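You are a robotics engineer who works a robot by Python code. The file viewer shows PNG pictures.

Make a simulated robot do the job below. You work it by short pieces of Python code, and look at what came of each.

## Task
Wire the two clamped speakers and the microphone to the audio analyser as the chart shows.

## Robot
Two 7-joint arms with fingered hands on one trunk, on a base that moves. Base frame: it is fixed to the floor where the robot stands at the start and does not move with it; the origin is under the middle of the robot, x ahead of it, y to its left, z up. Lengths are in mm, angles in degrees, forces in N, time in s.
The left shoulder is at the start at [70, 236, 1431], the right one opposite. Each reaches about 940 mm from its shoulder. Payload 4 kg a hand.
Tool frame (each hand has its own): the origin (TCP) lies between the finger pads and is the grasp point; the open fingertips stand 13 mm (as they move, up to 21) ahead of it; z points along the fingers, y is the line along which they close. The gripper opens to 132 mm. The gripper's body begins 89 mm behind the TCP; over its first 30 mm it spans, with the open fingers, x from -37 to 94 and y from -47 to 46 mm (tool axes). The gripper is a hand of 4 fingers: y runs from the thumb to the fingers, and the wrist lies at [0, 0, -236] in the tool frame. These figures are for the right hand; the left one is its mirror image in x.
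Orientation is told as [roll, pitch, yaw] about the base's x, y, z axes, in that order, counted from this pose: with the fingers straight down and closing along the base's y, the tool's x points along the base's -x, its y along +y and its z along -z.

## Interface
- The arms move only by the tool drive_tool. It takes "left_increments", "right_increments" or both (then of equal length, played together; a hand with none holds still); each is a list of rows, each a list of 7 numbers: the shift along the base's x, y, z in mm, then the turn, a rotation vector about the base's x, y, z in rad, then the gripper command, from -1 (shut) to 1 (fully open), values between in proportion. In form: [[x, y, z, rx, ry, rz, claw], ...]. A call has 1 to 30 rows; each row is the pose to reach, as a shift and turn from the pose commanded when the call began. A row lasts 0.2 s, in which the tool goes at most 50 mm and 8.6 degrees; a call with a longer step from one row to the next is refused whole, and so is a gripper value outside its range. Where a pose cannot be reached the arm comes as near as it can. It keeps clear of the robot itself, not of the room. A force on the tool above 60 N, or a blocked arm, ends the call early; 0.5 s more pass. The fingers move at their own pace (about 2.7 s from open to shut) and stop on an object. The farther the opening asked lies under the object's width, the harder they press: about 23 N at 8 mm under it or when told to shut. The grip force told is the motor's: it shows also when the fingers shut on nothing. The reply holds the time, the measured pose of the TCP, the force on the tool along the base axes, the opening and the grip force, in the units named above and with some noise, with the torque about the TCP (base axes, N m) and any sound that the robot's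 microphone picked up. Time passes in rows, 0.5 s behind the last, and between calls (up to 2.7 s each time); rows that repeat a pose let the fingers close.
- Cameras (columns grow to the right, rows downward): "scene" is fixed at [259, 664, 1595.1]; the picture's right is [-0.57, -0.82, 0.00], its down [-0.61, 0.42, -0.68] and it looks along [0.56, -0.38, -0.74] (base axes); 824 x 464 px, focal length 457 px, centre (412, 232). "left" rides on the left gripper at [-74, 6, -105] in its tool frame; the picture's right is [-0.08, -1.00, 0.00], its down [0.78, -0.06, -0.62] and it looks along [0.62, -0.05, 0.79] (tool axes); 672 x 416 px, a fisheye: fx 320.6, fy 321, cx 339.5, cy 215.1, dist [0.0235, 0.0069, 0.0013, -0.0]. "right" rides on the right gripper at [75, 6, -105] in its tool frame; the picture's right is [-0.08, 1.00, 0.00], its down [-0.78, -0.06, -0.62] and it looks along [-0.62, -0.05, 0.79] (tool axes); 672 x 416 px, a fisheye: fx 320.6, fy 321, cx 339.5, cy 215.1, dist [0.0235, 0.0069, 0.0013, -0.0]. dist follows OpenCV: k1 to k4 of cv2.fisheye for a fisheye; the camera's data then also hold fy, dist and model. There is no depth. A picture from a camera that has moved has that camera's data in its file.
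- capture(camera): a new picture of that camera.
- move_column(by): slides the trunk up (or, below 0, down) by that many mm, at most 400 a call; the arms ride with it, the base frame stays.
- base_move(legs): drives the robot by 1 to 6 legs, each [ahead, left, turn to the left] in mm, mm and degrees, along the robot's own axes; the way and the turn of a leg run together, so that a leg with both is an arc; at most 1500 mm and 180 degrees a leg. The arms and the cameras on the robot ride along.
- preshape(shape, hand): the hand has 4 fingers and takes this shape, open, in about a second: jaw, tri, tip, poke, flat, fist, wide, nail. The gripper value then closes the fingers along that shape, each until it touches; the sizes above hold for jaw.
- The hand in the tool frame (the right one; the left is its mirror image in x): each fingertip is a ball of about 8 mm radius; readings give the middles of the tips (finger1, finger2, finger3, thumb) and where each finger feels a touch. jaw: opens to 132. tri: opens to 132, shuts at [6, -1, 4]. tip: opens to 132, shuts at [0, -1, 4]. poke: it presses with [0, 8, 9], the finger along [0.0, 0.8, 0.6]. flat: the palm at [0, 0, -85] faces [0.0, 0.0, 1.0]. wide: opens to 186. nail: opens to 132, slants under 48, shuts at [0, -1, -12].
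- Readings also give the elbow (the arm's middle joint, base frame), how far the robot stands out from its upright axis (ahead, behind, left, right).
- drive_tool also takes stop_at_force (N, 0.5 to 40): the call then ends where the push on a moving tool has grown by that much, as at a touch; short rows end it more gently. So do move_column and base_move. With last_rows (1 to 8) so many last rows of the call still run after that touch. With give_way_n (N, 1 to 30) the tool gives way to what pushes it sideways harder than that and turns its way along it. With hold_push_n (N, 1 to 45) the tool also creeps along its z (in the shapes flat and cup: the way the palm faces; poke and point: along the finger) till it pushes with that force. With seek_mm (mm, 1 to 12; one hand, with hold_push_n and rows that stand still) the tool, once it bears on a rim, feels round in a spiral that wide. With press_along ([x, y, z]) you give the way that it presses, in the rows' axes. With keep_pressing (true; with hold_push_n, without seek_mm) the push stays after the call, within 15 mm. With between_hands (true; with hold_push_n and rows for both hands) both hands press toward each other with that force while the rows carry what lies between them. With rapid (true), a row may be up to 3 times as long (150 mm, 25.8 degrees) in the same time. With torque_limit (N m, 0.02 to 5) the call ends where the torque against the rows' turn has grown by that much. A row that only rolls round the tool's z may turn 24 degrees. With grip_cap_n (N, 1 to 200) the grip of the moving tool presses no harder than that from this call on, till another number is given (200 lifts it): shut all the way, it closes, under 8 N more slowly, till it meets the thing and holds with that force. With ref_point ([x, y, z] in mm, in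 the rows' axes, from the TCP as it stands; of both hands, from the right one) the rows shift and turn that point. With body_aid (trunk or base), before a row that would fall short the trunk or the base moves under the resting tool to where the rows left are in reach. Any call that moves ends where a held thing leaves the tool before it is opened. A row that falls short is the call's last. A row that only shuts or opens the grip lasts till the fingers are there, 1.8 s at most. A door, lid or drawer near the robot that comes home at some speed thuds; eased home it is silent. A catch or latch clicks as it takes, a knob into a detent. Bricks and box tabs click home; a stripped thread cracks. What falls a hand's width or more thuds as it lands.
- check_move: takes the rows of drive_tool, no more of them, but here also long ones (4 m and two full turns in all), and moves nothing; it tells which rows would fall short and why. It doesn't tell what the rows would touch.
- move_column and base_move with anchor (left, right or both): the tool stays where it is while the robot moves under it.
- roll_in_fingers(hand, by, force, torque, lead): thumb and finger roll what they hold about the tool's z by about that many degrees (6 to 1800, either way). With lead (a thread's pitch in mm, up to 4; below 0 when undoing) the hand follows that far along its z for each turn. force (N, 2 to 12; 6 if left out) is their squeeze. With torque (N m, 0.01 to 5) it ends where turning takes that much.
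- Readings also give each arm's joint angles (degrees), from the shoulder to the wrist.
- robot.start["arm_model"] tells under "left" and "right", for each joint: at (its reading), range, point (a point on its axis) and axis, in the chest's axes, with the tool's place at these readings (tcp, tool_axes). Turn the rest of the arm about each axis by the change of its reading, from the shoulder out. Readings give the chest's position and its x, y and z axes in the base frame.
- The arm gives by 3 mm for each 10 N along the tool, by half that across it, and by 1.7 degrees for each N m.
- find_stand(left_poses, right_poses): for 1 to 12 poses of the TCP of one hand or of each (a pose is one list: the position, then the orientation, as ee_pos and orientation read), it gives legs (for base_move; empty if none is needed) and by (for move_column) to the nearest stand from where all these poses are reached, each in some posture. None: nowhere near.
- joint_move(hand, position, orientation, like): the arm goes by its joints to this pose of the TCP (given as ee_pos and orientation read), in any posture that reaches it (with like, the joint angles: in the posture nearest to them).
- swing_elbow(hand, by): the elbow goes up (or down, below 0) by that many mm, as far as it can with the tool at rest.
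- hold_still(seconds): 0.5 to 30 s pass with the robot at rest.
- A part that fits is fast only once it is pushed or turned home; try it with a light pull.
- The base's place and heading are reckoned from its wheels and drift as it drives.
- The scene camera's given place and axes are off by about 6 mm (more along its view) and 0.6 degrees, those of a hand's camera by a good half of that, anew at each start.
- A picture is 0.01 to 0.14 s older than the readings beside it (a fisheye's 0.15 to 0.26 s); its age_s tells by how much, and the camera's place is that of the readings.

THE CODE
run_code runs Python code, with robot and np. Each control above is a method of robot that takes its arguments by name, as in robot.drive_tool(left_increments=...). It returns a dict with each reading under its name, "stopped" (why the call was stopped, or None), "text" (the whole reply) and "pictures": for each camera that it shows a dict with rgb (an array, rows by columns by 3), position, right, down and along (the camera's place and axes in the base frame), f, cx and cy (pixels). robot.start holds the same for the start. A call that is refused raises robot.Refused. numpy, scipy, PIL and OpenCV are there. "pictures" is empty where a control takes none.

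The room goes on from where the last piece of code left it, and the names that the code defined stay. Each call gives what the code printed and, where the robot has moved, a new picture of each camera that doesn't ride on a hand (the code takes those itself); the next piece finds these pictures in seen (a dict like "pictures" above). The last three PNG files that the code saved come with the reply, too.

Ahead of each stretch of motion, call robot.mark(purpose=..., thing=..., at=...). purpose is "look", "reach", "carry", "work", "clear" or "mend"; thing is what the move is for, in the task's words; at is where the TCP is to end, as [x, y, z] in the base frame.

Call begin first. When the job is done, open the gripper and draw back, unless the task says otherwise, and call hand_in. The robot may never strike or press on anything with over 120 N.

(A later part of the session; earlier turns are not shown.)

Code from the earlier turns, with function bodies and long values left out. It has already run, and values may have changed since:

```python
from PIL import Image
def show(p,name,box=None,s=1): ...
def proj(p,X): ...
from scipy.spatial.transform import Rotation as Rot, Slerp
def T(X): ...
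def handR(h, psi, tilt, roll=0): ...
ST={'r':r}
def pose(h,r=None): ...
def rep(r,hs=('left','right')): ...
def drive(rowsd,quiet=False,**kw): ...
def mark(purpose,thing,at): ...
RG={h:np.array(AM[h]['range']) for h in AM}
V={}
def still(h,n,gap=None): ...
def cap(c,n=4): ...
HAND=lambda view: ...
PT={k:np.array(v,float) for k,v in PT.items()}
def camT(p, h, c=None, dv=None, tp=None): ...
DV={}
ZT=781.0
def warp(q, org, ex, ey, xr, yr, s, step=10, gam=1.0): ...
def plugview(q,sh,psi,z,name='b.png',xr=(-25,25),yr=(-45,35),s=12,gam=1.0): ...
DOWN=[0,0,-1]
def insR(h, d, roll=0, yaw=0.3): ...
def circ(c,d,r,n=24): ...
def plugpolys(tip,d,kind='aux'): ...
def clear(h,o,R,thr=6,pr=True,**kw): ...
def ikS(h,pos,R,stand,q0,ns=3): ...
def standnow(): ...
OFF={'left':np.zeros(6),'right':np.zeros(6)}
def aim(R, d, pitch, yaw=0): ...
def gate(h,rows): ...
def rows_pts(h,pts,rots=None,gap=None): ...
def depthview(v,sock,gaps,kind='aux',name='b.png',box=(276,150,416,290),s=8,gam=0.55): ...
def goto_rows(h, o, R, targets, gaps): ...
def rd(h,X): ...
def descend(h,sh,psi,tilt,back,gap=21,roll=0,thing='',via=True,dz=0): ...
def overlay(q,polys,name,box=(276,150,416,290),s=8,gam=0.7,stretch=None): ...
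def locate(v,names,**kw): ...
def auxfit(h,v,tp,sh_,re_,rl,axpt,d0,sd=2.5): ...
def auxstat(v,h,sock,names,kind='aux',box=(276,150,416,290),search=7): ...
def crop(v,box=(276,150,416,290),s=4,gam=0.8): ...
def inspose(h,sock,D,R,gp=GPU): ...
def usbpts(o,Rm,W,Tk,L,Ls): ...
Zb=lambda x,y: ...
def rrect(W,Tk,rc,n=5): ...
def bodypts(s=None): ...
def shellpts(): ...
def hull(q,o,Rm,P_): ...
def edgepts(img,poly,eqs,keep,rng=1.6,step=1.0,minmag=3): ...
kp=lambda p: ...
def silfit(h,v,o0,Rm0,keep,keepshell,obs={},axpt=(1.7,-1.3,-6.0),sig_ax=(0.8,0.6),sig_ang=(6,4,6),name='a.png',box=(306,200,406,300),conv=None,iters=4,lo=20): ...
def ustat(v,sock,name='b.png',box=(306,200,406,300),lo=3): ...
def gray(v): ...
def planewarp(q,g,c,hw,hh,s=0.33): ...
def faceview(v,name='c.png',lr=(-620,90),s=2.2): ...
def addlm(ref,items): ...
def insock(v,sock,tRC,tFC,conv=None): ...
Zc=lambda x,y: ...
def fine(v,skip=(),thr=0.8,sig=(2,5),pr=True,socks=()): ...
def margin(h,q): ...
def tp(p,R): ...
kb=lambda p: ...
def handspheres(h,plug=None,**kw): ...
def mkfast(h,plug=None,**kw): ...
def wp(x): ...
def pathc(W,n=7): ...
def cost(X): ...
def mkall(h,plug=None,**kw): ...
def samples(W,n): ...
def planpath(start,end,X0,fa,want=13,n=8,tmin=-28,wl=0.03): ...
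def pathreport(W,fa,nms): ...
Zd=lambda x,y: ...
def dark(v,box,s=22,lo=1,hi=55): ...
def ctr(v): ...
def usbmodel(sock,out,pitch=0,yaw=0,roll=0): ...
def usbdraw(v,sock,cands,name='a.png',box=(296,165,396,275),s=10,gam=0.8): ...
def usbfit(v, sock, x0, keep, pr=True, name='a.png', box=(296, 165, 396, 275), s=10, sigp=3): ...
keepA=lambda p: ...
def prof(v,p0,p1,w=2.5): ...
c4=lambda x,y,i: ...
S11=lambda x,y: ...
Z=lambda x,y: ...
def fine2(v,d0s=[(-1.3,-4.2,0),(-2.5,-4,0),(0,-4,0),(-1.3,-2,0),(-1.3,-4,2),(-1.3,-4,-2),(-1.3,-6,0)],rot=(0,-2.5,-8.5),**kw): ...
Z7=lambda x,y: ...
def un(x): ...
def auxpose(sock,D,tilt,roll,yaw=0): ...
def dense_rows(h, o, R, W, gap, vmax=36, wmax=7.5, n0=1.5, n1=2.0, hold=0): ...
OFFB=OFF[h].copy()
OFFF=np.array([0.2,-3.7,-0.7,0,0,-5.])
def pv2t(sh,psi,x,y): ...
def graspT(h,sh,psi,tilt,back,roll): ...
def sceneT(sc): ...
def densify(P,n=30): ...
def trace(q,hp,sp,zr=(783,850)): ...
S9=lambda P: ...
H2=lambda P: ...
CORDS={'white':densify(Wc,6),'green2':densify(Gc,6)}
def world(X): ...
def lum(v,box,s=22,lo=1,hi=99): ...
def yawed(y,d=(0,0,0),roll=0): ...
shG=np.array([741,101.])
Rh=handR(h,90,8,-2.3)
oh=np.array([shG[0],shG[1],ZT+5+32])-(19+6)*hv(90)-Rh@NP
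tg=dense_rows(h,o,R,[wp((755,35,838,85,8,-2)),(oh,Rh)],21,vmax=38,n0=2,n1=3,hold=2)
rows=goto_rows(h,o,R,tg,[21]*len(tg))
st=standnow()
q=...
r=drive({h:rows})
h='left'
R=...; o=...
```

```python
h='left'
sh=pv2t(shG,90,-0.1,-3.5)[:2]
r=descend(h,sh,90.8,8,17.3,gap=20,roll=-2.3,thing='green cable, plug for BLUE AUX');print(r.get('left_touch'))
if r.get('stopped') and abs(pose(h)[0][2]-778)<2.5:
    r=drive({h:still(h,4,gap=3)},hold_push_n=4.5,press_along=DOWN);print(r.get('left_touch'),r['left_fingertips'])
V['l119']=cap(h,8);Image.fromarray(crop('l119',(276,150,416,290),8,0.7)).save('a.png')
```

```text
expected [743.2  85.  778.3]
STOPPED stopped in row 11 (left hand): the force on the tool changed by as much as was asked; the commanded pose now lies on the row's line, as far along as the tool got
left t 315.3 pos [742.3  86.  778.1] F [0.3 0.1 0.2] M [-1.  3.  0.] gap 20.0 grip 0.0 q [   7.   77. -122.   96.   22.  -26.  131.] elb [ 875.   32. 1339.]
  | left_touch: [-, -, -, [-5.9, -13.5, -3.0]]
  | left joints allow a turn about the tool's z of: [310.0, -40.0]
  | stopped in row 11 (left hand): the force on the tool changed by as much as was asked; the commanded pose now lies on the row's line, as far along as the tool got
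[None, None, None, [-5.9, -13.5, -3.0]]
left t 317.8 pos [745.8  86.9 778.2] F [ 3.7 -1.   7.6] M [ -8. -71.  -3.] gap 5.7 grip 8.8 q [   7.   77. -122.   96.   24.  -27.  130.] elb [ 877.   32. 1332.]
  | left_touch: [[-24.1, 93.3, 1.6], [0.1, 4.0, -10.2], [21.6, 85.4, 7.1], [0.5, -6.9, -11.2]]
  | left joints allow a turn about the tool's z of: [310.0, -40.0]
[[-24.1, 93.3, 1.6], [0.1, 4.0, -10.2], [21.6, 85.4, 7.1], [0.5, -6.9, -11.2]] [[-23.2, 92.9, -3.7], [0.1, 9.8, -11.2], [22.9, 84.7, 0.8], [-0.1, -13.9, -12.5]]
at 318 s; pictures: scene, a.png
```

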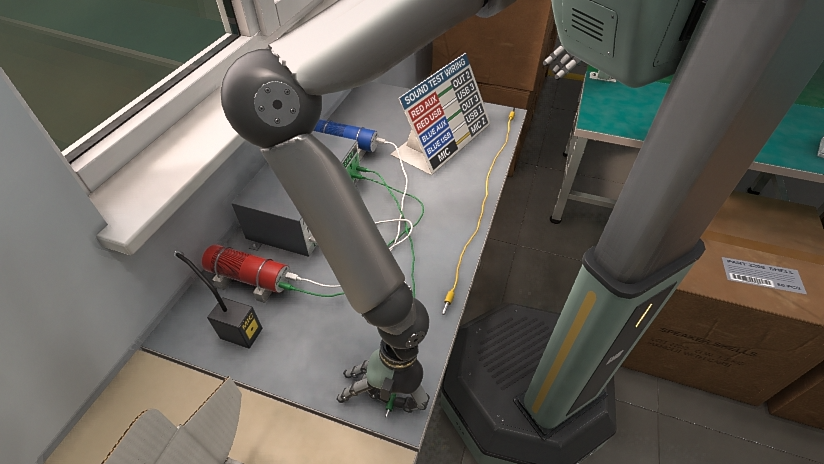

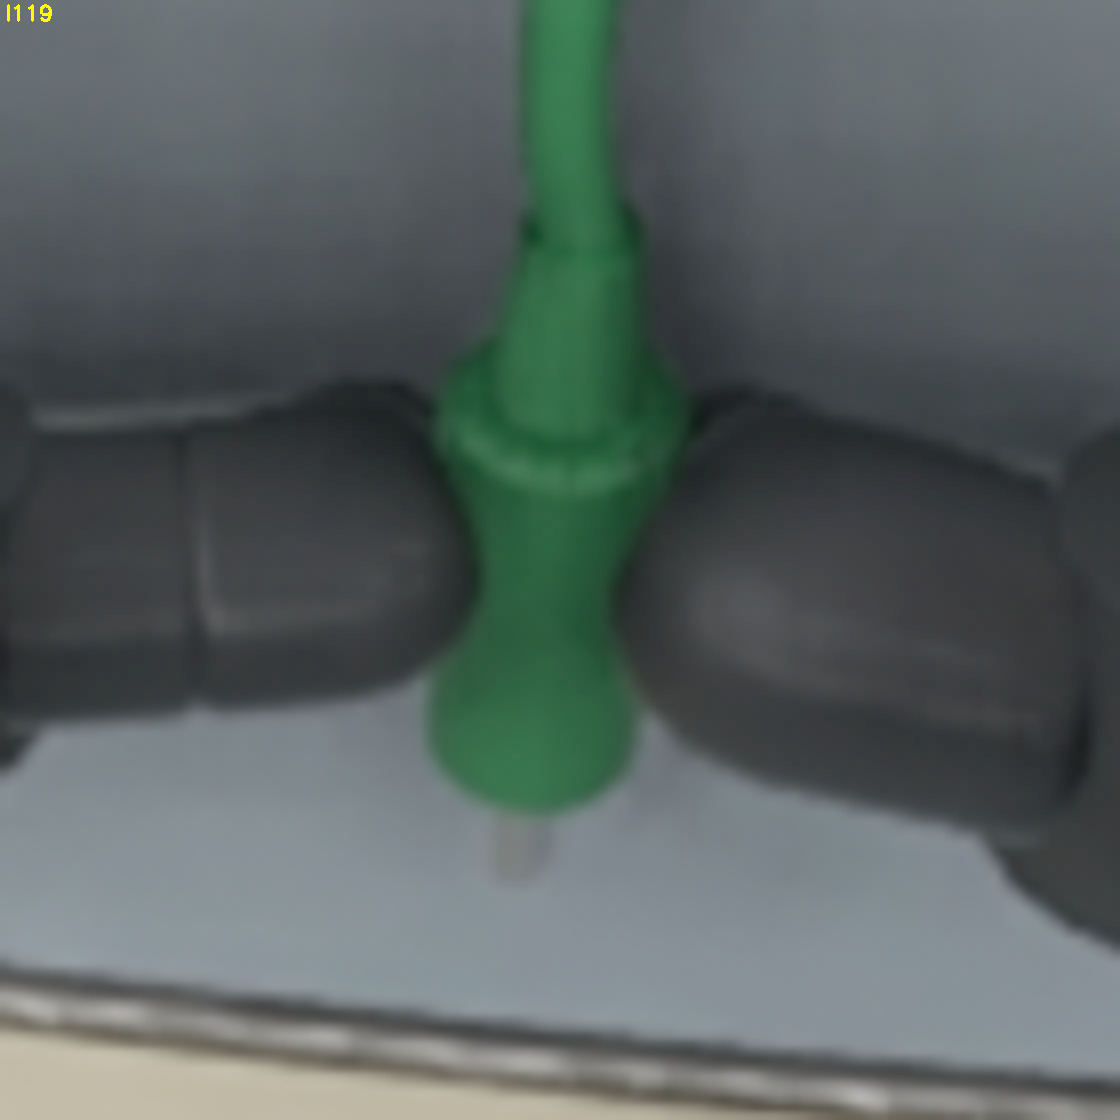

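```python
h='left';d0=(np.cos(np.radians(8)),0,np.sin(np.radians(8)))
tip,dd=auxfit(h,'l119',(516,858),(534,716),(564,402),(580,232),(0,-1.4,-9.2),d0)
CORDS['green1']=densify([(1009,-449.6,824),(985,-448,822),(955,-435,817),(920,-405,808),(890,-360,800)],6)
plug=[(tip-s*dd,r_) for s,r_ in ((2,2),(8,2),(17,5.7),(26,5.7),(36,5.7),(45,4))]
fa,nms=mkall(h,plug=plug,gap=6,sq=1)
o,R=pose(h);o=o+OFFF[:3]+[-1.5,0,-1.5]
Rf=insR(h,dd,-25,0.3);of=PT['blueaux']+[-9,10,2]-Rf@tip;print(of,Rot.from_matrix(Rf@handR('left',0,0,0).T).as_euler('xyz',degrees=True))
pre=[(o+[0,0,4],R),(o+[0,0,11],R)]
W=[(o+[2,-1,24],R),wp((775,60,835,72,8,-3)),wp((860,-90,872,32,8,-6)),wp((925,-290,882,8,8,-12)),wp((980,-440,872,2,8,-21)),wp((1001,-510,846,0,8,-25)),(of,Rf)]
tg=pre+dense_rows(h,pre[-1][0],R,W,3,vmax=40,n0=1.5,n1=3.5,hold=3);print(len(tg))
D=fa(np.array([p for p,_ in tg]),np.array([x for _,x in tg]));print({k:(round(float(d[3:].min())),int(d[3:].min(1).argmin()),str(nms[d[3:].min(0).argmin()])) for k,d in D.items() if d[3:].min()<25})
def jointsalong(tg,ns=0.0,step=2):
    q=np.array(ST['r']['left_joint angles']);st=standnow();worst=999
    for i,(p,Rx) in enumerate(tg):
        q,e,el=ikS('left',p,Rx,st,q,ns=ns);worst=min(worst,margin('left',q))
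        if i%step==0: print(i,q,e,el,round(margin('left',q)))
    return worst
jointsalong(tg,0,3)
rows=goto_rows(h,o,R,tg,[3]*len(tg));print(robot.check_move(left_increments=rows)['text'])
```

```text
tip [30.2 -1.2 -4.3] yaw/pitch dev [-1.   0.9] res [ 0.3 -0.6  0.2 -1.  -0.4  1.4  0.2  0.6  0.  -0.9 -0.2 -0.2  0.4] tip ahead of pinch 30.6
[1005.8 -551.3  817.1] [-25.3  -8.5   3.2]
29
{'table': (21, 0, 'spCdist'), 'ana': (19, 21, 'palm'), 'blue': (14, 22, 'plug'), 'chart': (19, 22, 'cam'), 'plug blueusb': (13, 22, 'finger'), 'plug out3': (18, 19, 'thumb'), 'gusset': (1, 22, 'spCdist'), 'cord white': (15, 22, 'finger'), 'cord green1': (21, 19, 'thumb')}
0 [   7.   77. -122.   96.   23.  -27.  130.] 0.1 [ 869.   32. 1339.] 25
3 [  10.   84. -122.  103.   22.  -27.  120.] 0.0 [ 874.   40. 1376.] 25
6 [  16.   91. -119.  113.   17.  -29.   95.] 0.0 [ 875.   46. 1416.] 28
9 [  22.   94. -112.  120.    8.  -33.   75.] 0.0 [ 875.   47. 1432.] 24
12 [  28.   91. -103.  123.   -6.  -36.   67.] 0.0 [ 885.   38. 1418.] 21
15 [ 36.  82. -95. 122. -21. -36.  66.] 0.0 [ 910.    7. 1378.] 22
18 [ 42.  71. -91. 114. -28. -33.  66.] 0.0 [ 935.  -43. 1335.] 30
21 [ 45.  58. -89. 100. -27. -26.  62.] 0.0 [ 952. -109. 1293.] 44
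24 [ 45.  46. -89.  85. -24. -24.  59.] 0.0 [ 949. -172. 1256.] 58
27 [ 45.  45. -89.  84. -24. -23.  59.] 0.0 [ 949. -179. 1254.] 58
every row is in reach
left fingertips at the last pose, as now bent (base frame): [[1165.0, 69.0, 855.0], [1135.0, 147.0, 831.0], [1197.0, 103.0, 854.0], [1122.0, 166.0, 823.0]]
at 318 s; pictures: scene
```

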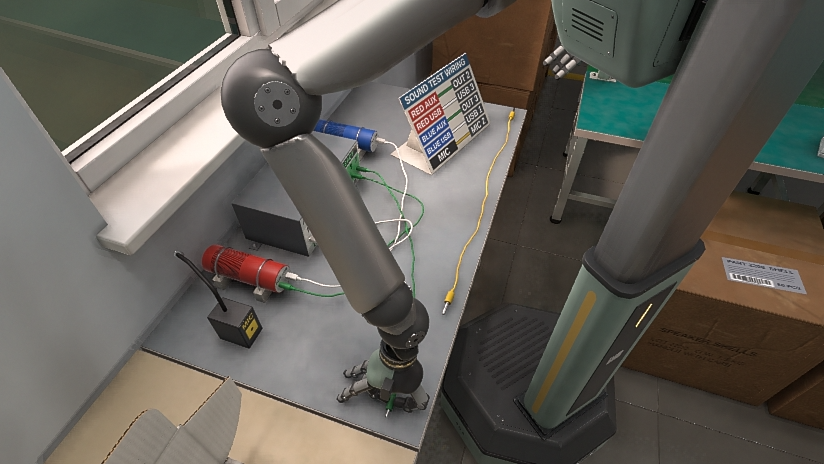

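```python
h='left'
of=PT['blueaux']+[-9,20,2]-Rf@tip;cor=np.array([2.5,-0.5,0])
W=[(o+[2,-1,24],R),wp((775,60,835,72,8,-3)),wp((860,-90,872,32,8,-6)),wp((925,-290,882,8,8,-12)),wp((982,-435,872,2,8,-21)),wp((1004,-503,848,0,8,-25)),(of+cor,Rf)]
tg=pre+dense_rows(h,pre[-1][0],R,W,3,vmax=40,n0=1.5,n1=3.5,hold=3);print(len(tg))
D=fa(np.array([p for p,_ in tg])-cor,np.array([x for _,x in tg]));print({k:(round(float(d[3:].min())),int(d[3:].min(1).argmin()),str(nms[d[3:].min(0).argmin()])) for k,d in D.items() if d[3:].min()<25})
rows=goto_rows(h,o,R,tg,[3]*len(tg));gate(h,rows)
mark('carry','green cable, plug for BLUE AUX',of-OFFB[:3])
r=drive({h:rows});print(r.get('left_touch'))
OFF[h]=OFFB.copy()
V['l120']=cap(h,12);res=fine2('l120',skip=('UT','SER'))
Image.fromarray(crop('l120',(276,150,416,290),8,0.7)).save('a.png');Image.fromarray(V['l120']['rgb']).resize((1344,832),Image.BICUBIC).save('b.png')
```

```text
29
{'table': (21, 0, 'spCdist'), 'ana': (18, 22, 'palm'), 'blue': (14, 22, 'plug'), 'plug blueusb': (19, 22, 'finger'), 'plug out3': (15, 19, 'thumb'), 'gusset': (9, 22, 'spCdist'), 'cord white': (20, 22, 'finger'), 'cord green1': (18, 19, 'thumb')}
left t 323.7 pos [1005.3 -540.8  817.3] F [ 0.3 -0.3  0.2] M [ 1. -4.  1.] gap 5.7 grip 8.5 q [ 45.  46. -89.  86. -25. -26.  59.] elb [ 956. -170. 1253.]
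  | left_touch: [-, [0.1, 3.2, -10.2], -, [0.4, -7.1, -11.0]]
  | left joints allow a turn about the tool's z of: [260.0, -220.0]
[None, [0.1, 3.2, -10.2], None, [0.4, -7.1, -11.0]]
l120 dv [-2.2 -5.8 -1.2 -1.9  1.2 -7.3] {'m2s': 0.1, 'btxtA': 0.4, 'bauxs': 0.3, 'o1s': 0.3}
l120 true [1002.7 -544.7  816.9] [-24.   -8.6   2.8]
at 324 s; pictures: scene, a.png, b.png
```

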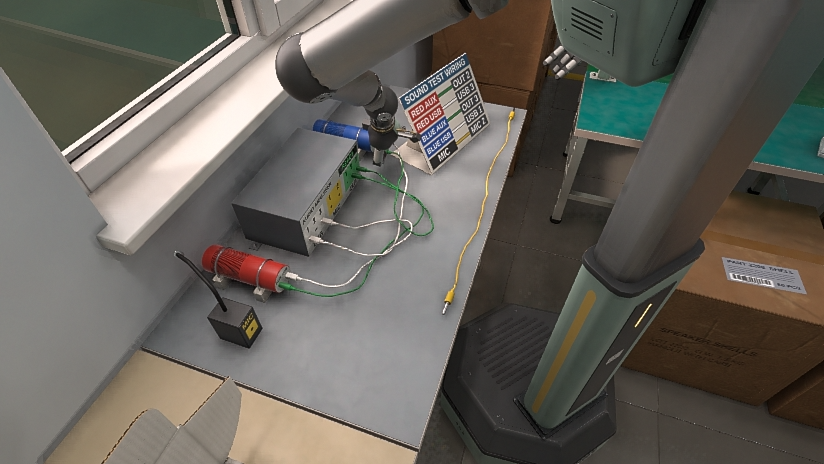

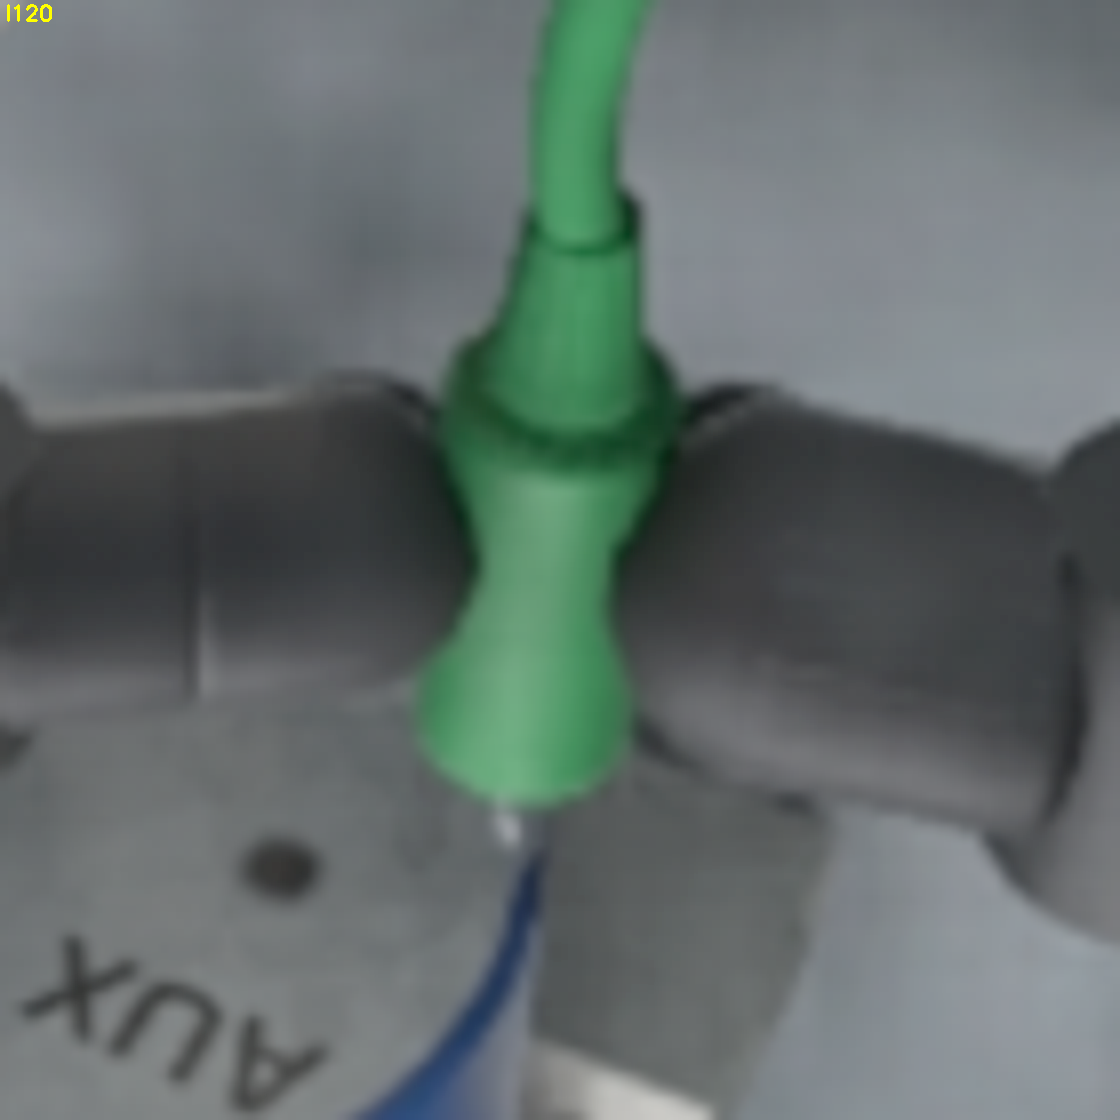

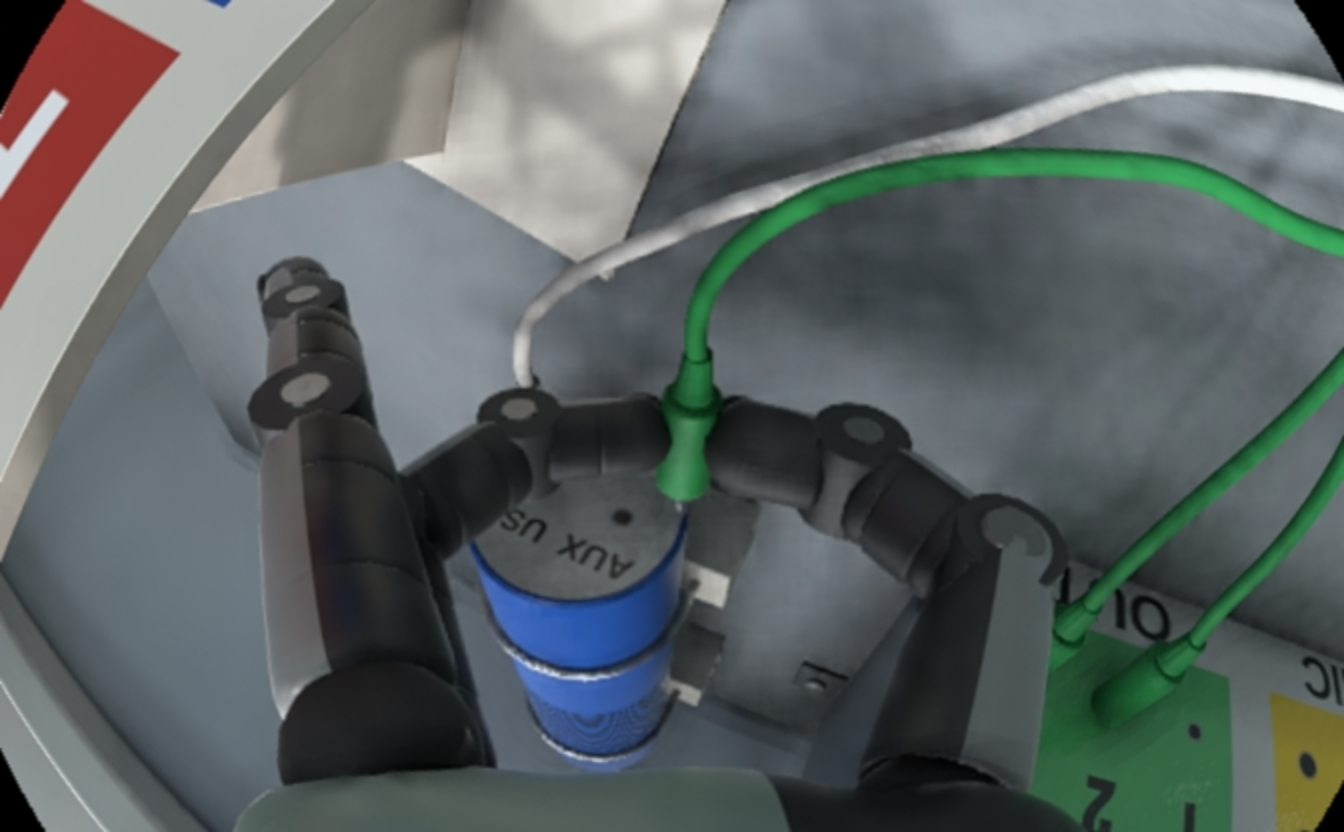

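```python
h='left'
tip,dd=auxfit(h,'l120',(505,848),(526,707),(561,391),(583,220),(0,-1.7,-9.2),d0)
o,R=locate('l120',['blueaux','out1'],sig=(2,5))
print(o,'socket-tip',PT['blueaux']-(o+R@tip),'axis',R@dd*100)
overlay(camT(V['l120'],h,dv=DV['l120']),plugpolys(o+R@tip,R@dd,'aux')+[(circ(PT['blueaux'],np.array([1.,0,0]),2),(255,0,0))],'b.png',gam=0.6)
Rx=aim(R,dd,0);Rx=Rot.from_euler('x',-1,degrees=True).as_matrix()@Rx;ox=PT['blueaux']-[3,0,0]-Rx@tip
for k in (0,0.5,1): clear(h,o+(ox-o)*k,Rx,thr=9,gap=6)
clear(h,ox+[19,0,0],Rx,thr=9,gap=4)
```

```text
tip [29.5 -0.5 -4.3] yaw/pitch dev [-0.1  1.1] res [ 0.4 -0.5  0.5 -1.  -0.4  1.2  0.1  0.6  0.  -1.6 -0.2 -0.   0.4] tip ahead of pinch 29.9
dv [-2.2 -5.6 -1.7  0.8  0.2 -8.1] {'blueaux': 0.0, 'out1': 0.0}
[1002.7 -544.5  816.4] socket-tip [ 12.8 -15.8  -1.6] axis [100.   -1.4   0.5]
   clear: [(4.7, 'spCdist', 'gusset')]
   clear: [(2.5, 'spCdist', 'gusset')]
   clear: [(5.5, 'spCdist', 'gusset'), (5.7, 'finger', 'plug blueusb'), (6.7, 'cam', 'chart'), (6.9, 'finger', 'cord white')]
   clear: [(3.3, 'finger', 'plug blueusb'), (4.6, 'thumb', 'blue'), (4.7, 'finger', 'blue'), (5.7, 'palm', 'ana'), (7.8, 'cam', 'chart')]
at 324 s; pictures: b.png
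```

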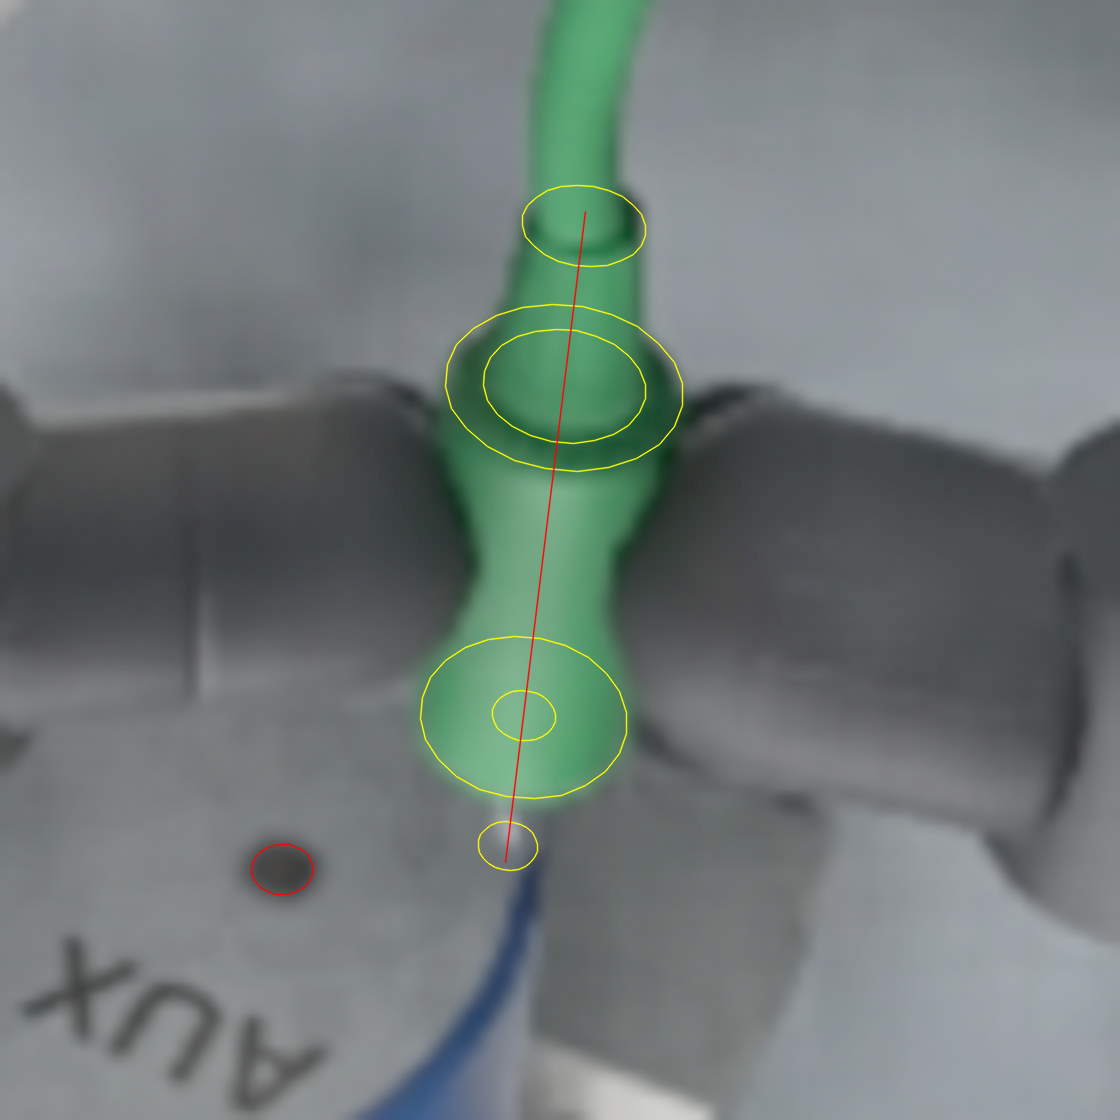

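```python
h='left';d=ox-o;sl=Slerp([0,1],Rot.from_matrix([R,Rx]))
tg=[(o+d*np.array([ka,kl,kl]),sl(kl).as_matrix()) for ka,kl in ((0.4,0.1),(0.75,0.38),(0.94,0.72),(1,0.93),(1,1),(1,1),(1,1),(1,1))]
rows=goto_rows(h,o,R,tg,[3]*len(tg));gate(h,rows)
mark('work','green plug into BLUE AUX',rd(h,ox+[17,0,0]))
r=drive({h:rows});print(r.get('left_touch'))
o,R=auxstat('l121',h,'blueaux',['blueaux','out1'],search=5)
```

```text
left t 325.4 pos [1016.7 -555.3  816.2] F [ 0.7 -0.2  0.5] M [ 2. -1. -4.] gap 5.7 grip 7.6 q [ 45.  44. -88.  83. -26. -24.  59.] elb [ 953. -184. 1251.]
  | left_touch: [-, [0.0, 4.1, -10.0], -, [0.2, -6.5, -9.9]]
  | left joints allow a turn about the tool's z of: [260.0, -220.0]
[None, [0.0, 4.1, -10.0], None, [0.2, -6.5, -9.9]]
dv [-1.9 -4.5 -0.9  2.9 -0.  -8.7] {'blueaux': 0.0, 'out1': 0.0}
socket-tip [ 2.6 -0.5  0.3] axis [100.   -0.5   0.1]
at 325 s; pictures: scene, b.png
```

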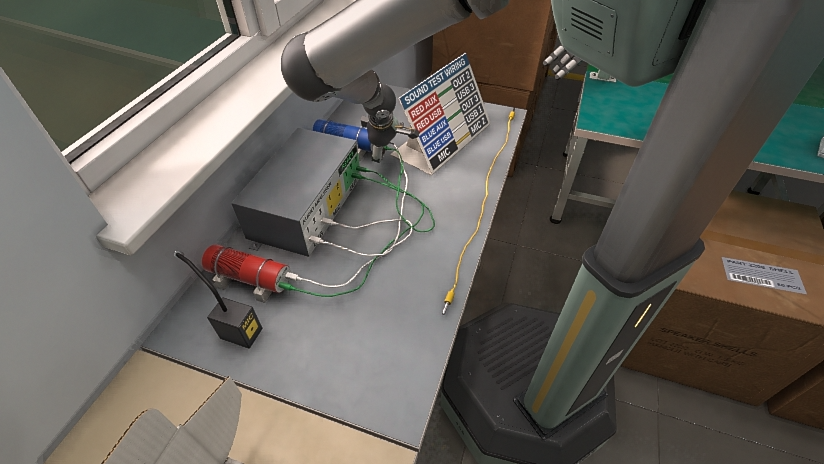

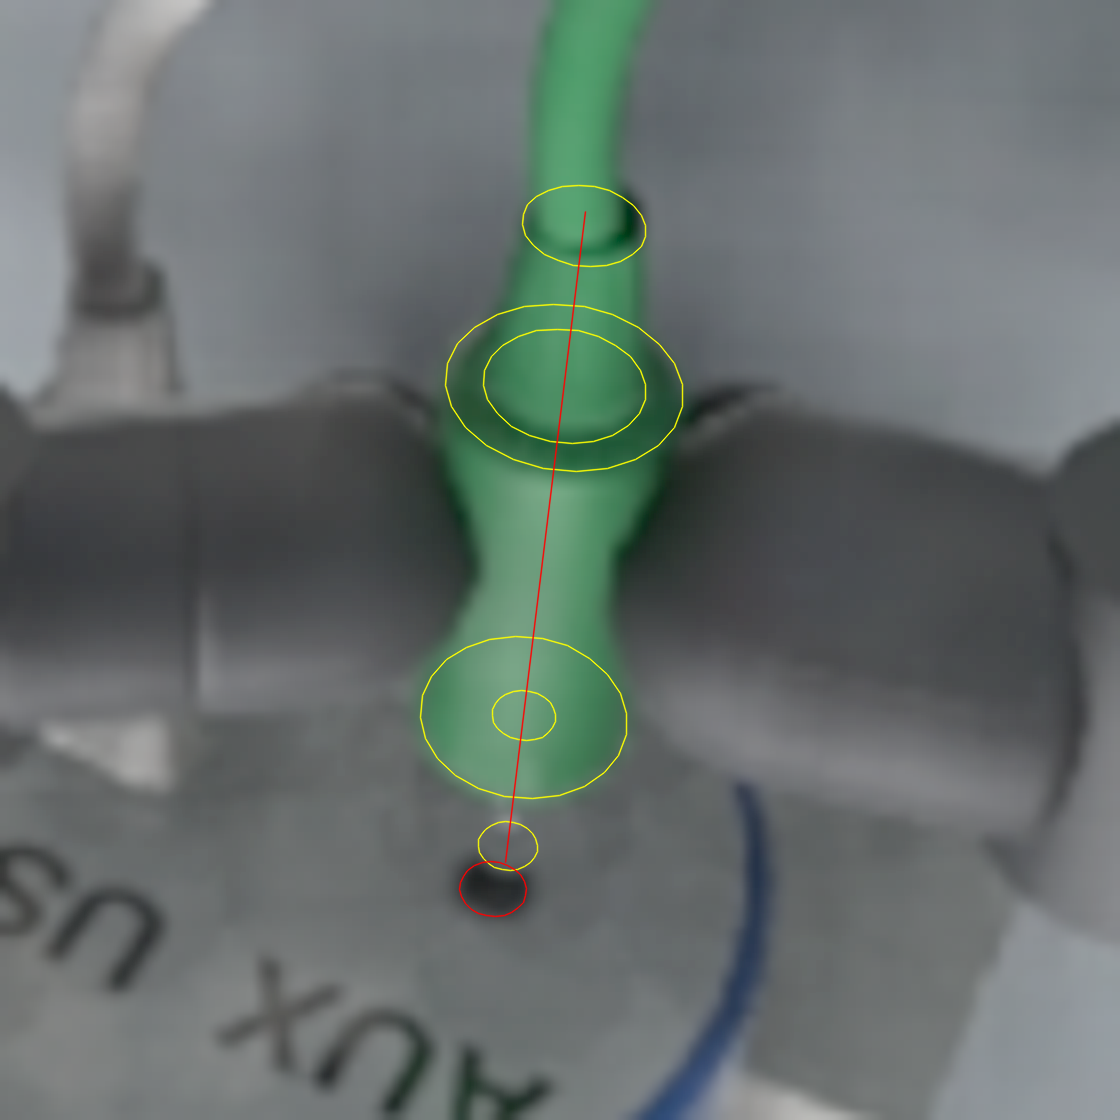

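```python
h='left';p0=pose(h)[0]
rows=rows_pts(h,[(1.2*k,-0.5*min(1,k/2),0.3*min(1,k/2)) for k in range(1,11)]);gate(h,rows)
r=drive({h:rows},stop_at_force=2.5);print(r.get('left_touch'),pose(h)[0]-p0)
V['l122']=cap(h,12);o,R=fine2('l122',skip=('UT','SER','bauxs'));print('socket-tip',PT['blueaux']-(o+R@tip))
overlay(camT(V['l122'],h,dv=DV['l122']),plugpolys(o+R@tip,R@dd,'aux')+[(circ(PT['blueaux'],np.array([1.,0,0]),2),(255,0,0))],'b.png',gam=0.6)
bx=(322,230,358,274);Image.fromarray(np.hstack([lum(v,bx,16) for v in ('l121','l122')])).save('a.png')
```

```text
STOPPED stopped in row 8 (left hand): the force on the tool changed by as much as was asked; the commanded pose now lies on the row's line, as far along as the tool got
left t 327.6 pos [1021.8 -556.5  817.1] F [-0.8 -0.2 -0.1] M [-3. -2.  0.] gap 5.7 grip 8.3 q [ 45.  44. -87.  82. -26. -24.  59.] elb [ 953. -182. 1251.]
  | left_touch: [-, [-0.8, 3.9, -8.8], -, [0.1, -6.7, -10.4]]
  | left joints allow a turn about the tool's z of: [260.0, -220.0]
  | stopped in row 8 (left hand): the force on the tool changed by as much as was asked; the commanded pose now lies on the row's line, as far along as the tool got
[None, [-0.8, 3.9, -8.8], None, [0.1, -6.7, -10.4]] [ 5.1 -1.3  0.9]
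l122 dv [-1.5 -5.4  0.3 -1.  -0.1 -6.4] {'btxtA': 0.0, 'o1s': 0.0}
l122 true [1019.4 -560.6  816.6] [-24.9  -8.4   3.5]
socket-tip [-4.  -0.2 -1.7]
at 328 s; pictures: scene, b.png, a.png
```

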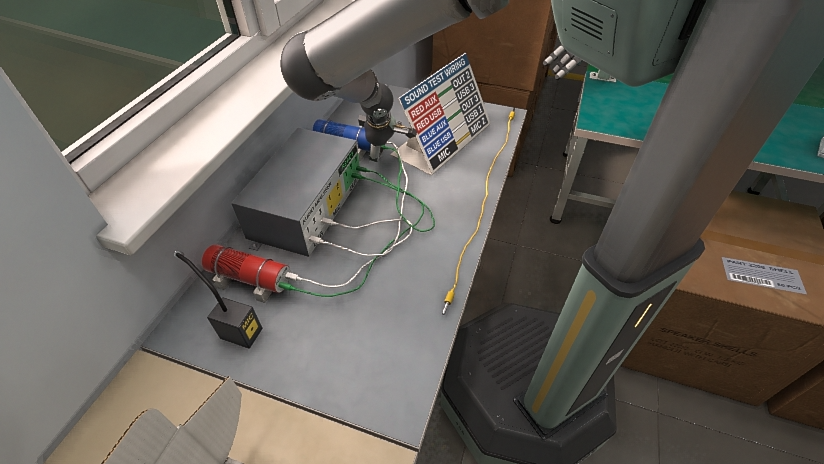

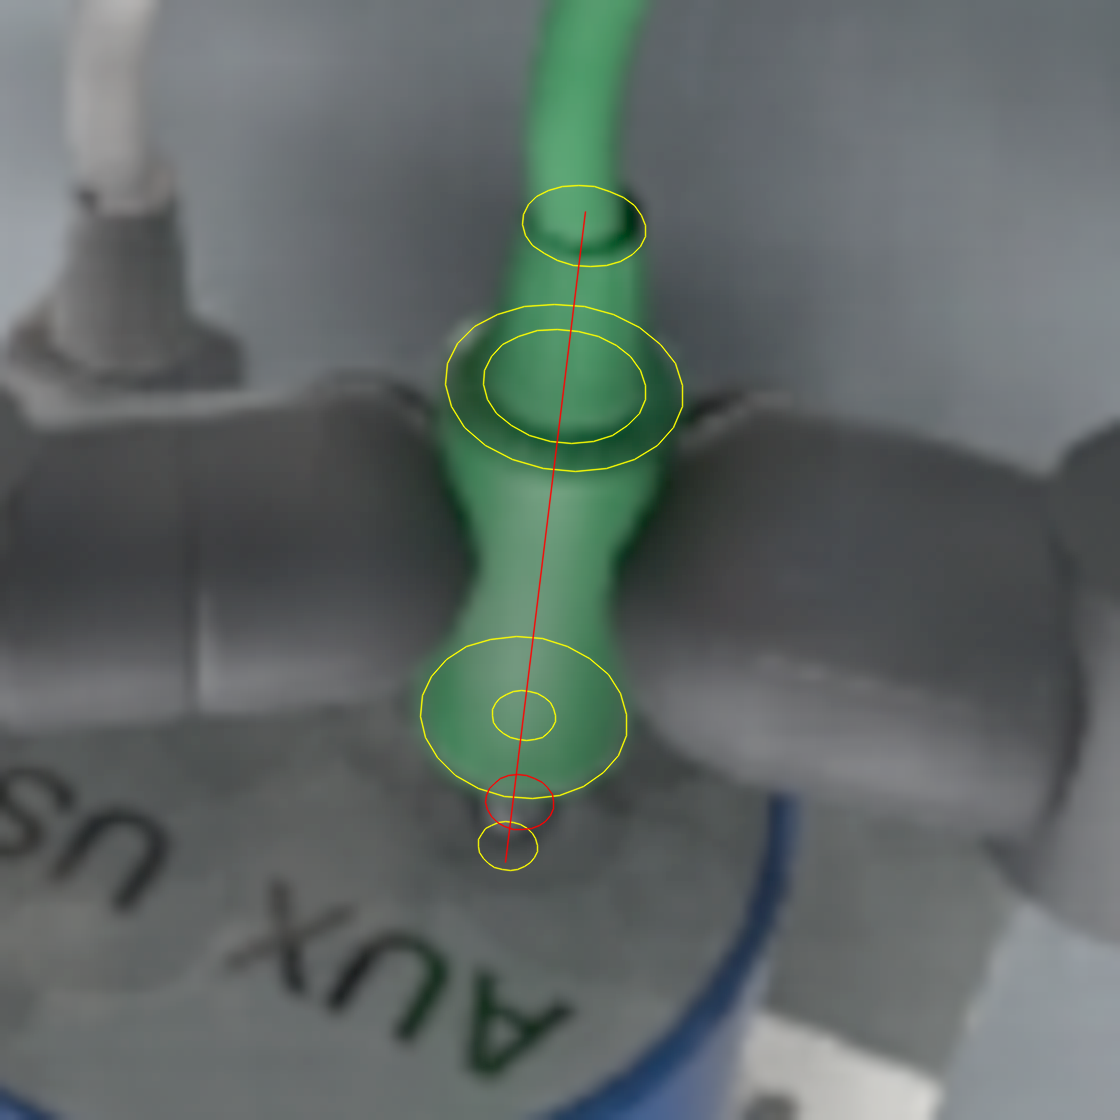

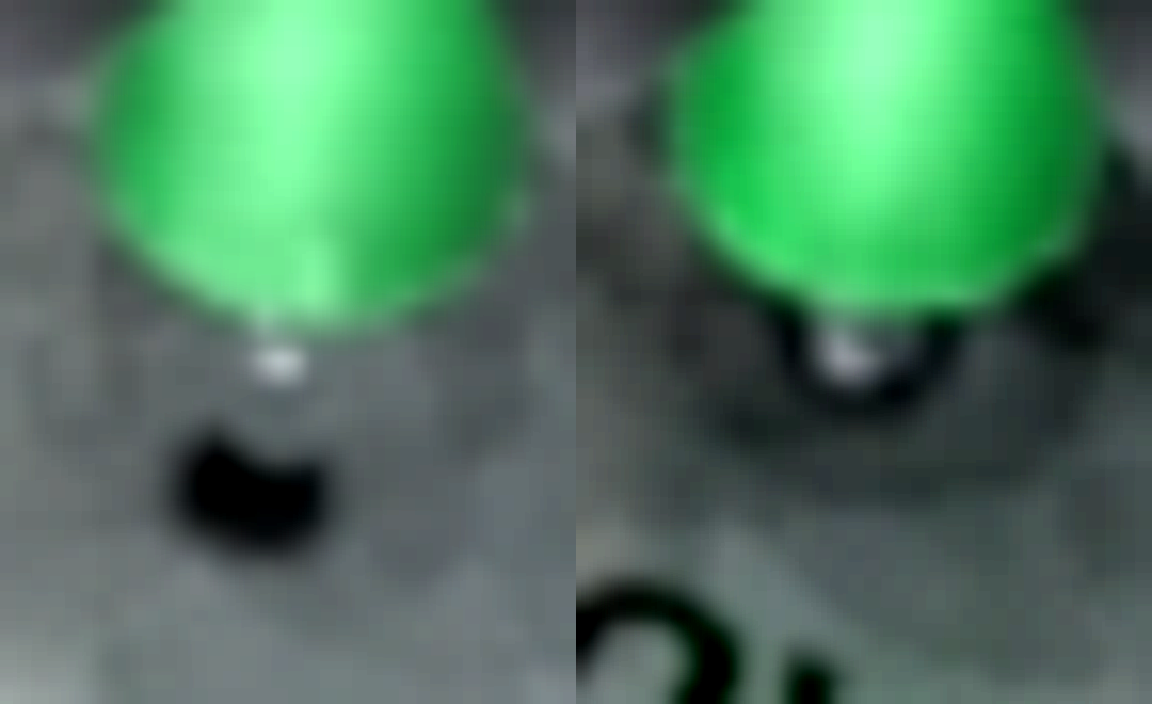

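```python
h='left';p0=pose(h)[0]
r=drive({h:rows_pts(h,[(0,0,0),(0.1,0,0),(0.3,0,0),(0.6,0,0)],gap=0)},grip_cap_n=18);print(r.get('left_touch'))
if r['left_finger_force']>9 and r['left_finger_gap']>2 and not r.get('stopped'):
    rows=rows_pts(h,[(1.6*k,0.02*k,0.03*k) for k in range(1,14)]+[(20.8,0.26,0.4)]*3,gap=0);gate(h,rows)
    r=drive({h:rows},stop_at_force=18.5);print(r.get('left_touch'),pose(h)[0]-p0)
V['l123']=cap(h,12);res=fine2('l123',skip=('UT','SER','bauxs'))
depthview('l123','blueaux',[0.3])
```

```text
left t 328.7 pos [1022.  -556.5  815.7] F [-1.4 -0.6 -0.7] M [ 2.  1. -6.] gap 4.1 grip 18.3 q [ 45.  44. -88.  82. -26. -23.  58.] elb [ 953. -182. 1251.]
  | left_touch: [-, [1.0, 5.3, -7.5], -, [1.5, -5.7, -9.4]]
  | left joints allow a turn about the tool's z of: [260.0, -220.0]
[None, [1.0, 5.3, -7.5], None, [1.5, -5.7, -9.4]]
left t 332.1 pos [1034.5 -556.   815.5] F [-15.6   0.8   2.5] M [-1. -9. 10.] gap 4.6 grip 17.6 q [ 46.  43. -87.  79. -27. -21.  58.] elb [ 951. -188. 1252.]
  | left_touch: [-, [1.4, 5.5, -9.1], -, [1.0, -7.3, -8.3]]
  | left joints allow a turn about the tool's z of: [260.0, -220.0]
  | heard: snap
[None, [1.4, 5.5, -9.1], None, [1.0, -7.3, -8.3]] [12.7  0.6 -1.6]
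l123 dv [-1.6 -5.  -0.4 -2.1  0.1 -5.7] {'btxtA': 0.0, 'o1s': 0.0}
l123 true [1031.2 -560.7  815.4] [-24.8  -7.9   3.1]
at 332 s; pictures: scene, b.png
```

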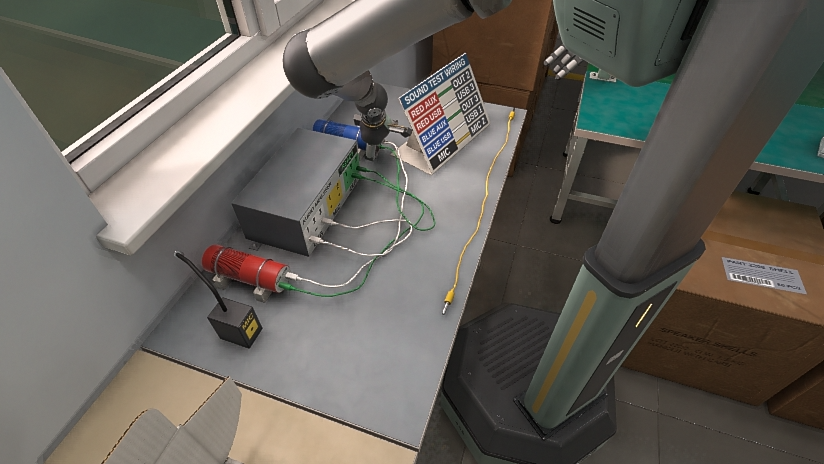

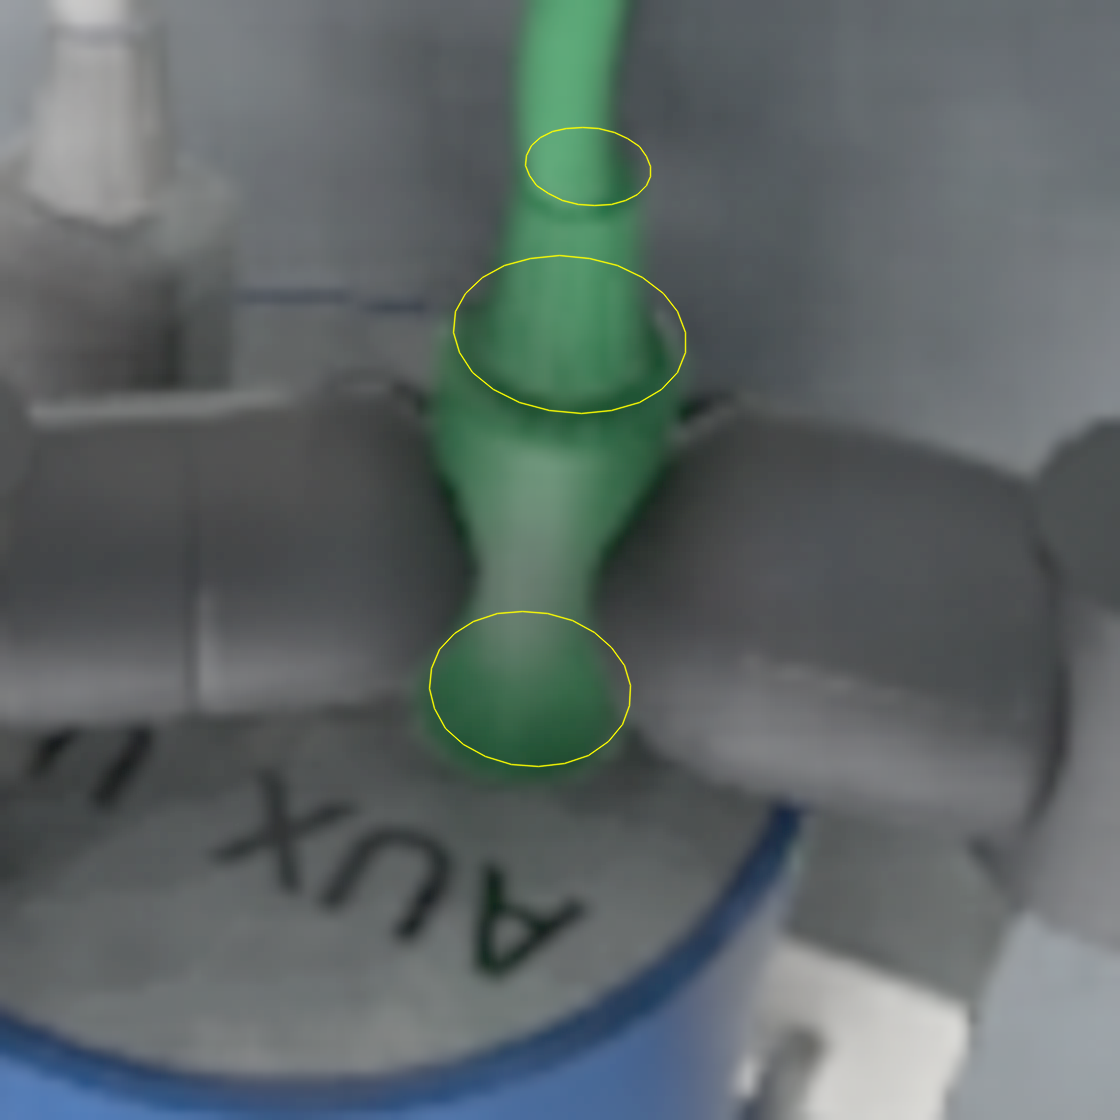

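```python
h='left';p0=pose(h)[0];d=15.6*0.56+1.7
r=drive({h:rows_pts(h,[(-d*k,0,0.2*k) for k in (0.35,0.7,0.9,1,1,1,1)])});print('moved',pose(h)[0]-p0,T(r['left_mean force']))
V['l124']=cap(h,12);res=fine2('l124',skip=('UT','SER','bauxs'))
sc=cap('scene',16);scT=sceneT(sc)
show(sc,'a.png',(160,240,290,360),9)
Image.fromarray(warp(scT,[0,0,784],[0,-1,0],[1,0,0],(-200,950),(660,1100),1.4,50)).save('b.png')
cands=[]
for v in V:
    try:
        if v[0] in 'lr' and v[1:].isdigit():
            q=camT(V[v],HAND(v));X=np.array([1075,50,815.]);uv=proj(q,X);dist=np.linalg.norm(X-q['position'])
            if 30<uv[0]<640 and 20<uv[1]<400 and (X-q['position'])@q['along']>0 and dist<400: cands.append((v,np.round(uv).tolist(),round(dist)))
    except Exception as e: pass
print(cands)
```

```text
left t 333.6 pos [1034. -557.  816.] F [-0.9  0.7 -0.7] M [ 2. -1.  2.] gap 4.4 grip 17.8 q [ 46.  44. -87.  80. -26. -22.  58.] elb [ 957. -186. 1252.]
  | left_touch: [-, [1.2, 5.1, -7.7], -, [1.0, -6.0, -8.3]]
  | left joints allow a turn about the tool's z of: [260.0, -220.0]
moved [-0.5 -1.1  0.5] [-1.8 -0.5 -0.4]
l124 dv [-2.  -4.9  1.  -1.8  0.  -4.7] {'btxtA': 0.0, 'o1s': 0.0}
l124 true [1030.9 -560.5  816. ] [-24.9  -8.4   3.6]
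[('l36', [533.0, 296.0], 231), ('l37', [536.0, 278.0], 227), ('l38', [538.0, 277.0], 226), ('l39', [544.0, 273.0], 225), ('l40', [540.0, 272.0], 225), ('l41', [541.0, 265.0], 223), ('l42', [541.0, 264.0], 223), ('l43', [547.0, 261.0], 218), ('l47', [500.0, 369.0], 204), ('l48', [510.0, 361.0], 193), ('l49', [521.0, 353.0], 186), ('l50', [528.0, 348.0], 176), ('l51', [526.0, 347.0], 178), ('l58', [616.0, 309.0], 314), ('l59', [628.0, 318.0], 306), ('l60', [633.0, 315.0], 303), ('l61', [634.0, 320.0], 303), ('l62', [639.0, 327.0], 299)]
at 334 s; pictures: scene, a.png, b.png
```

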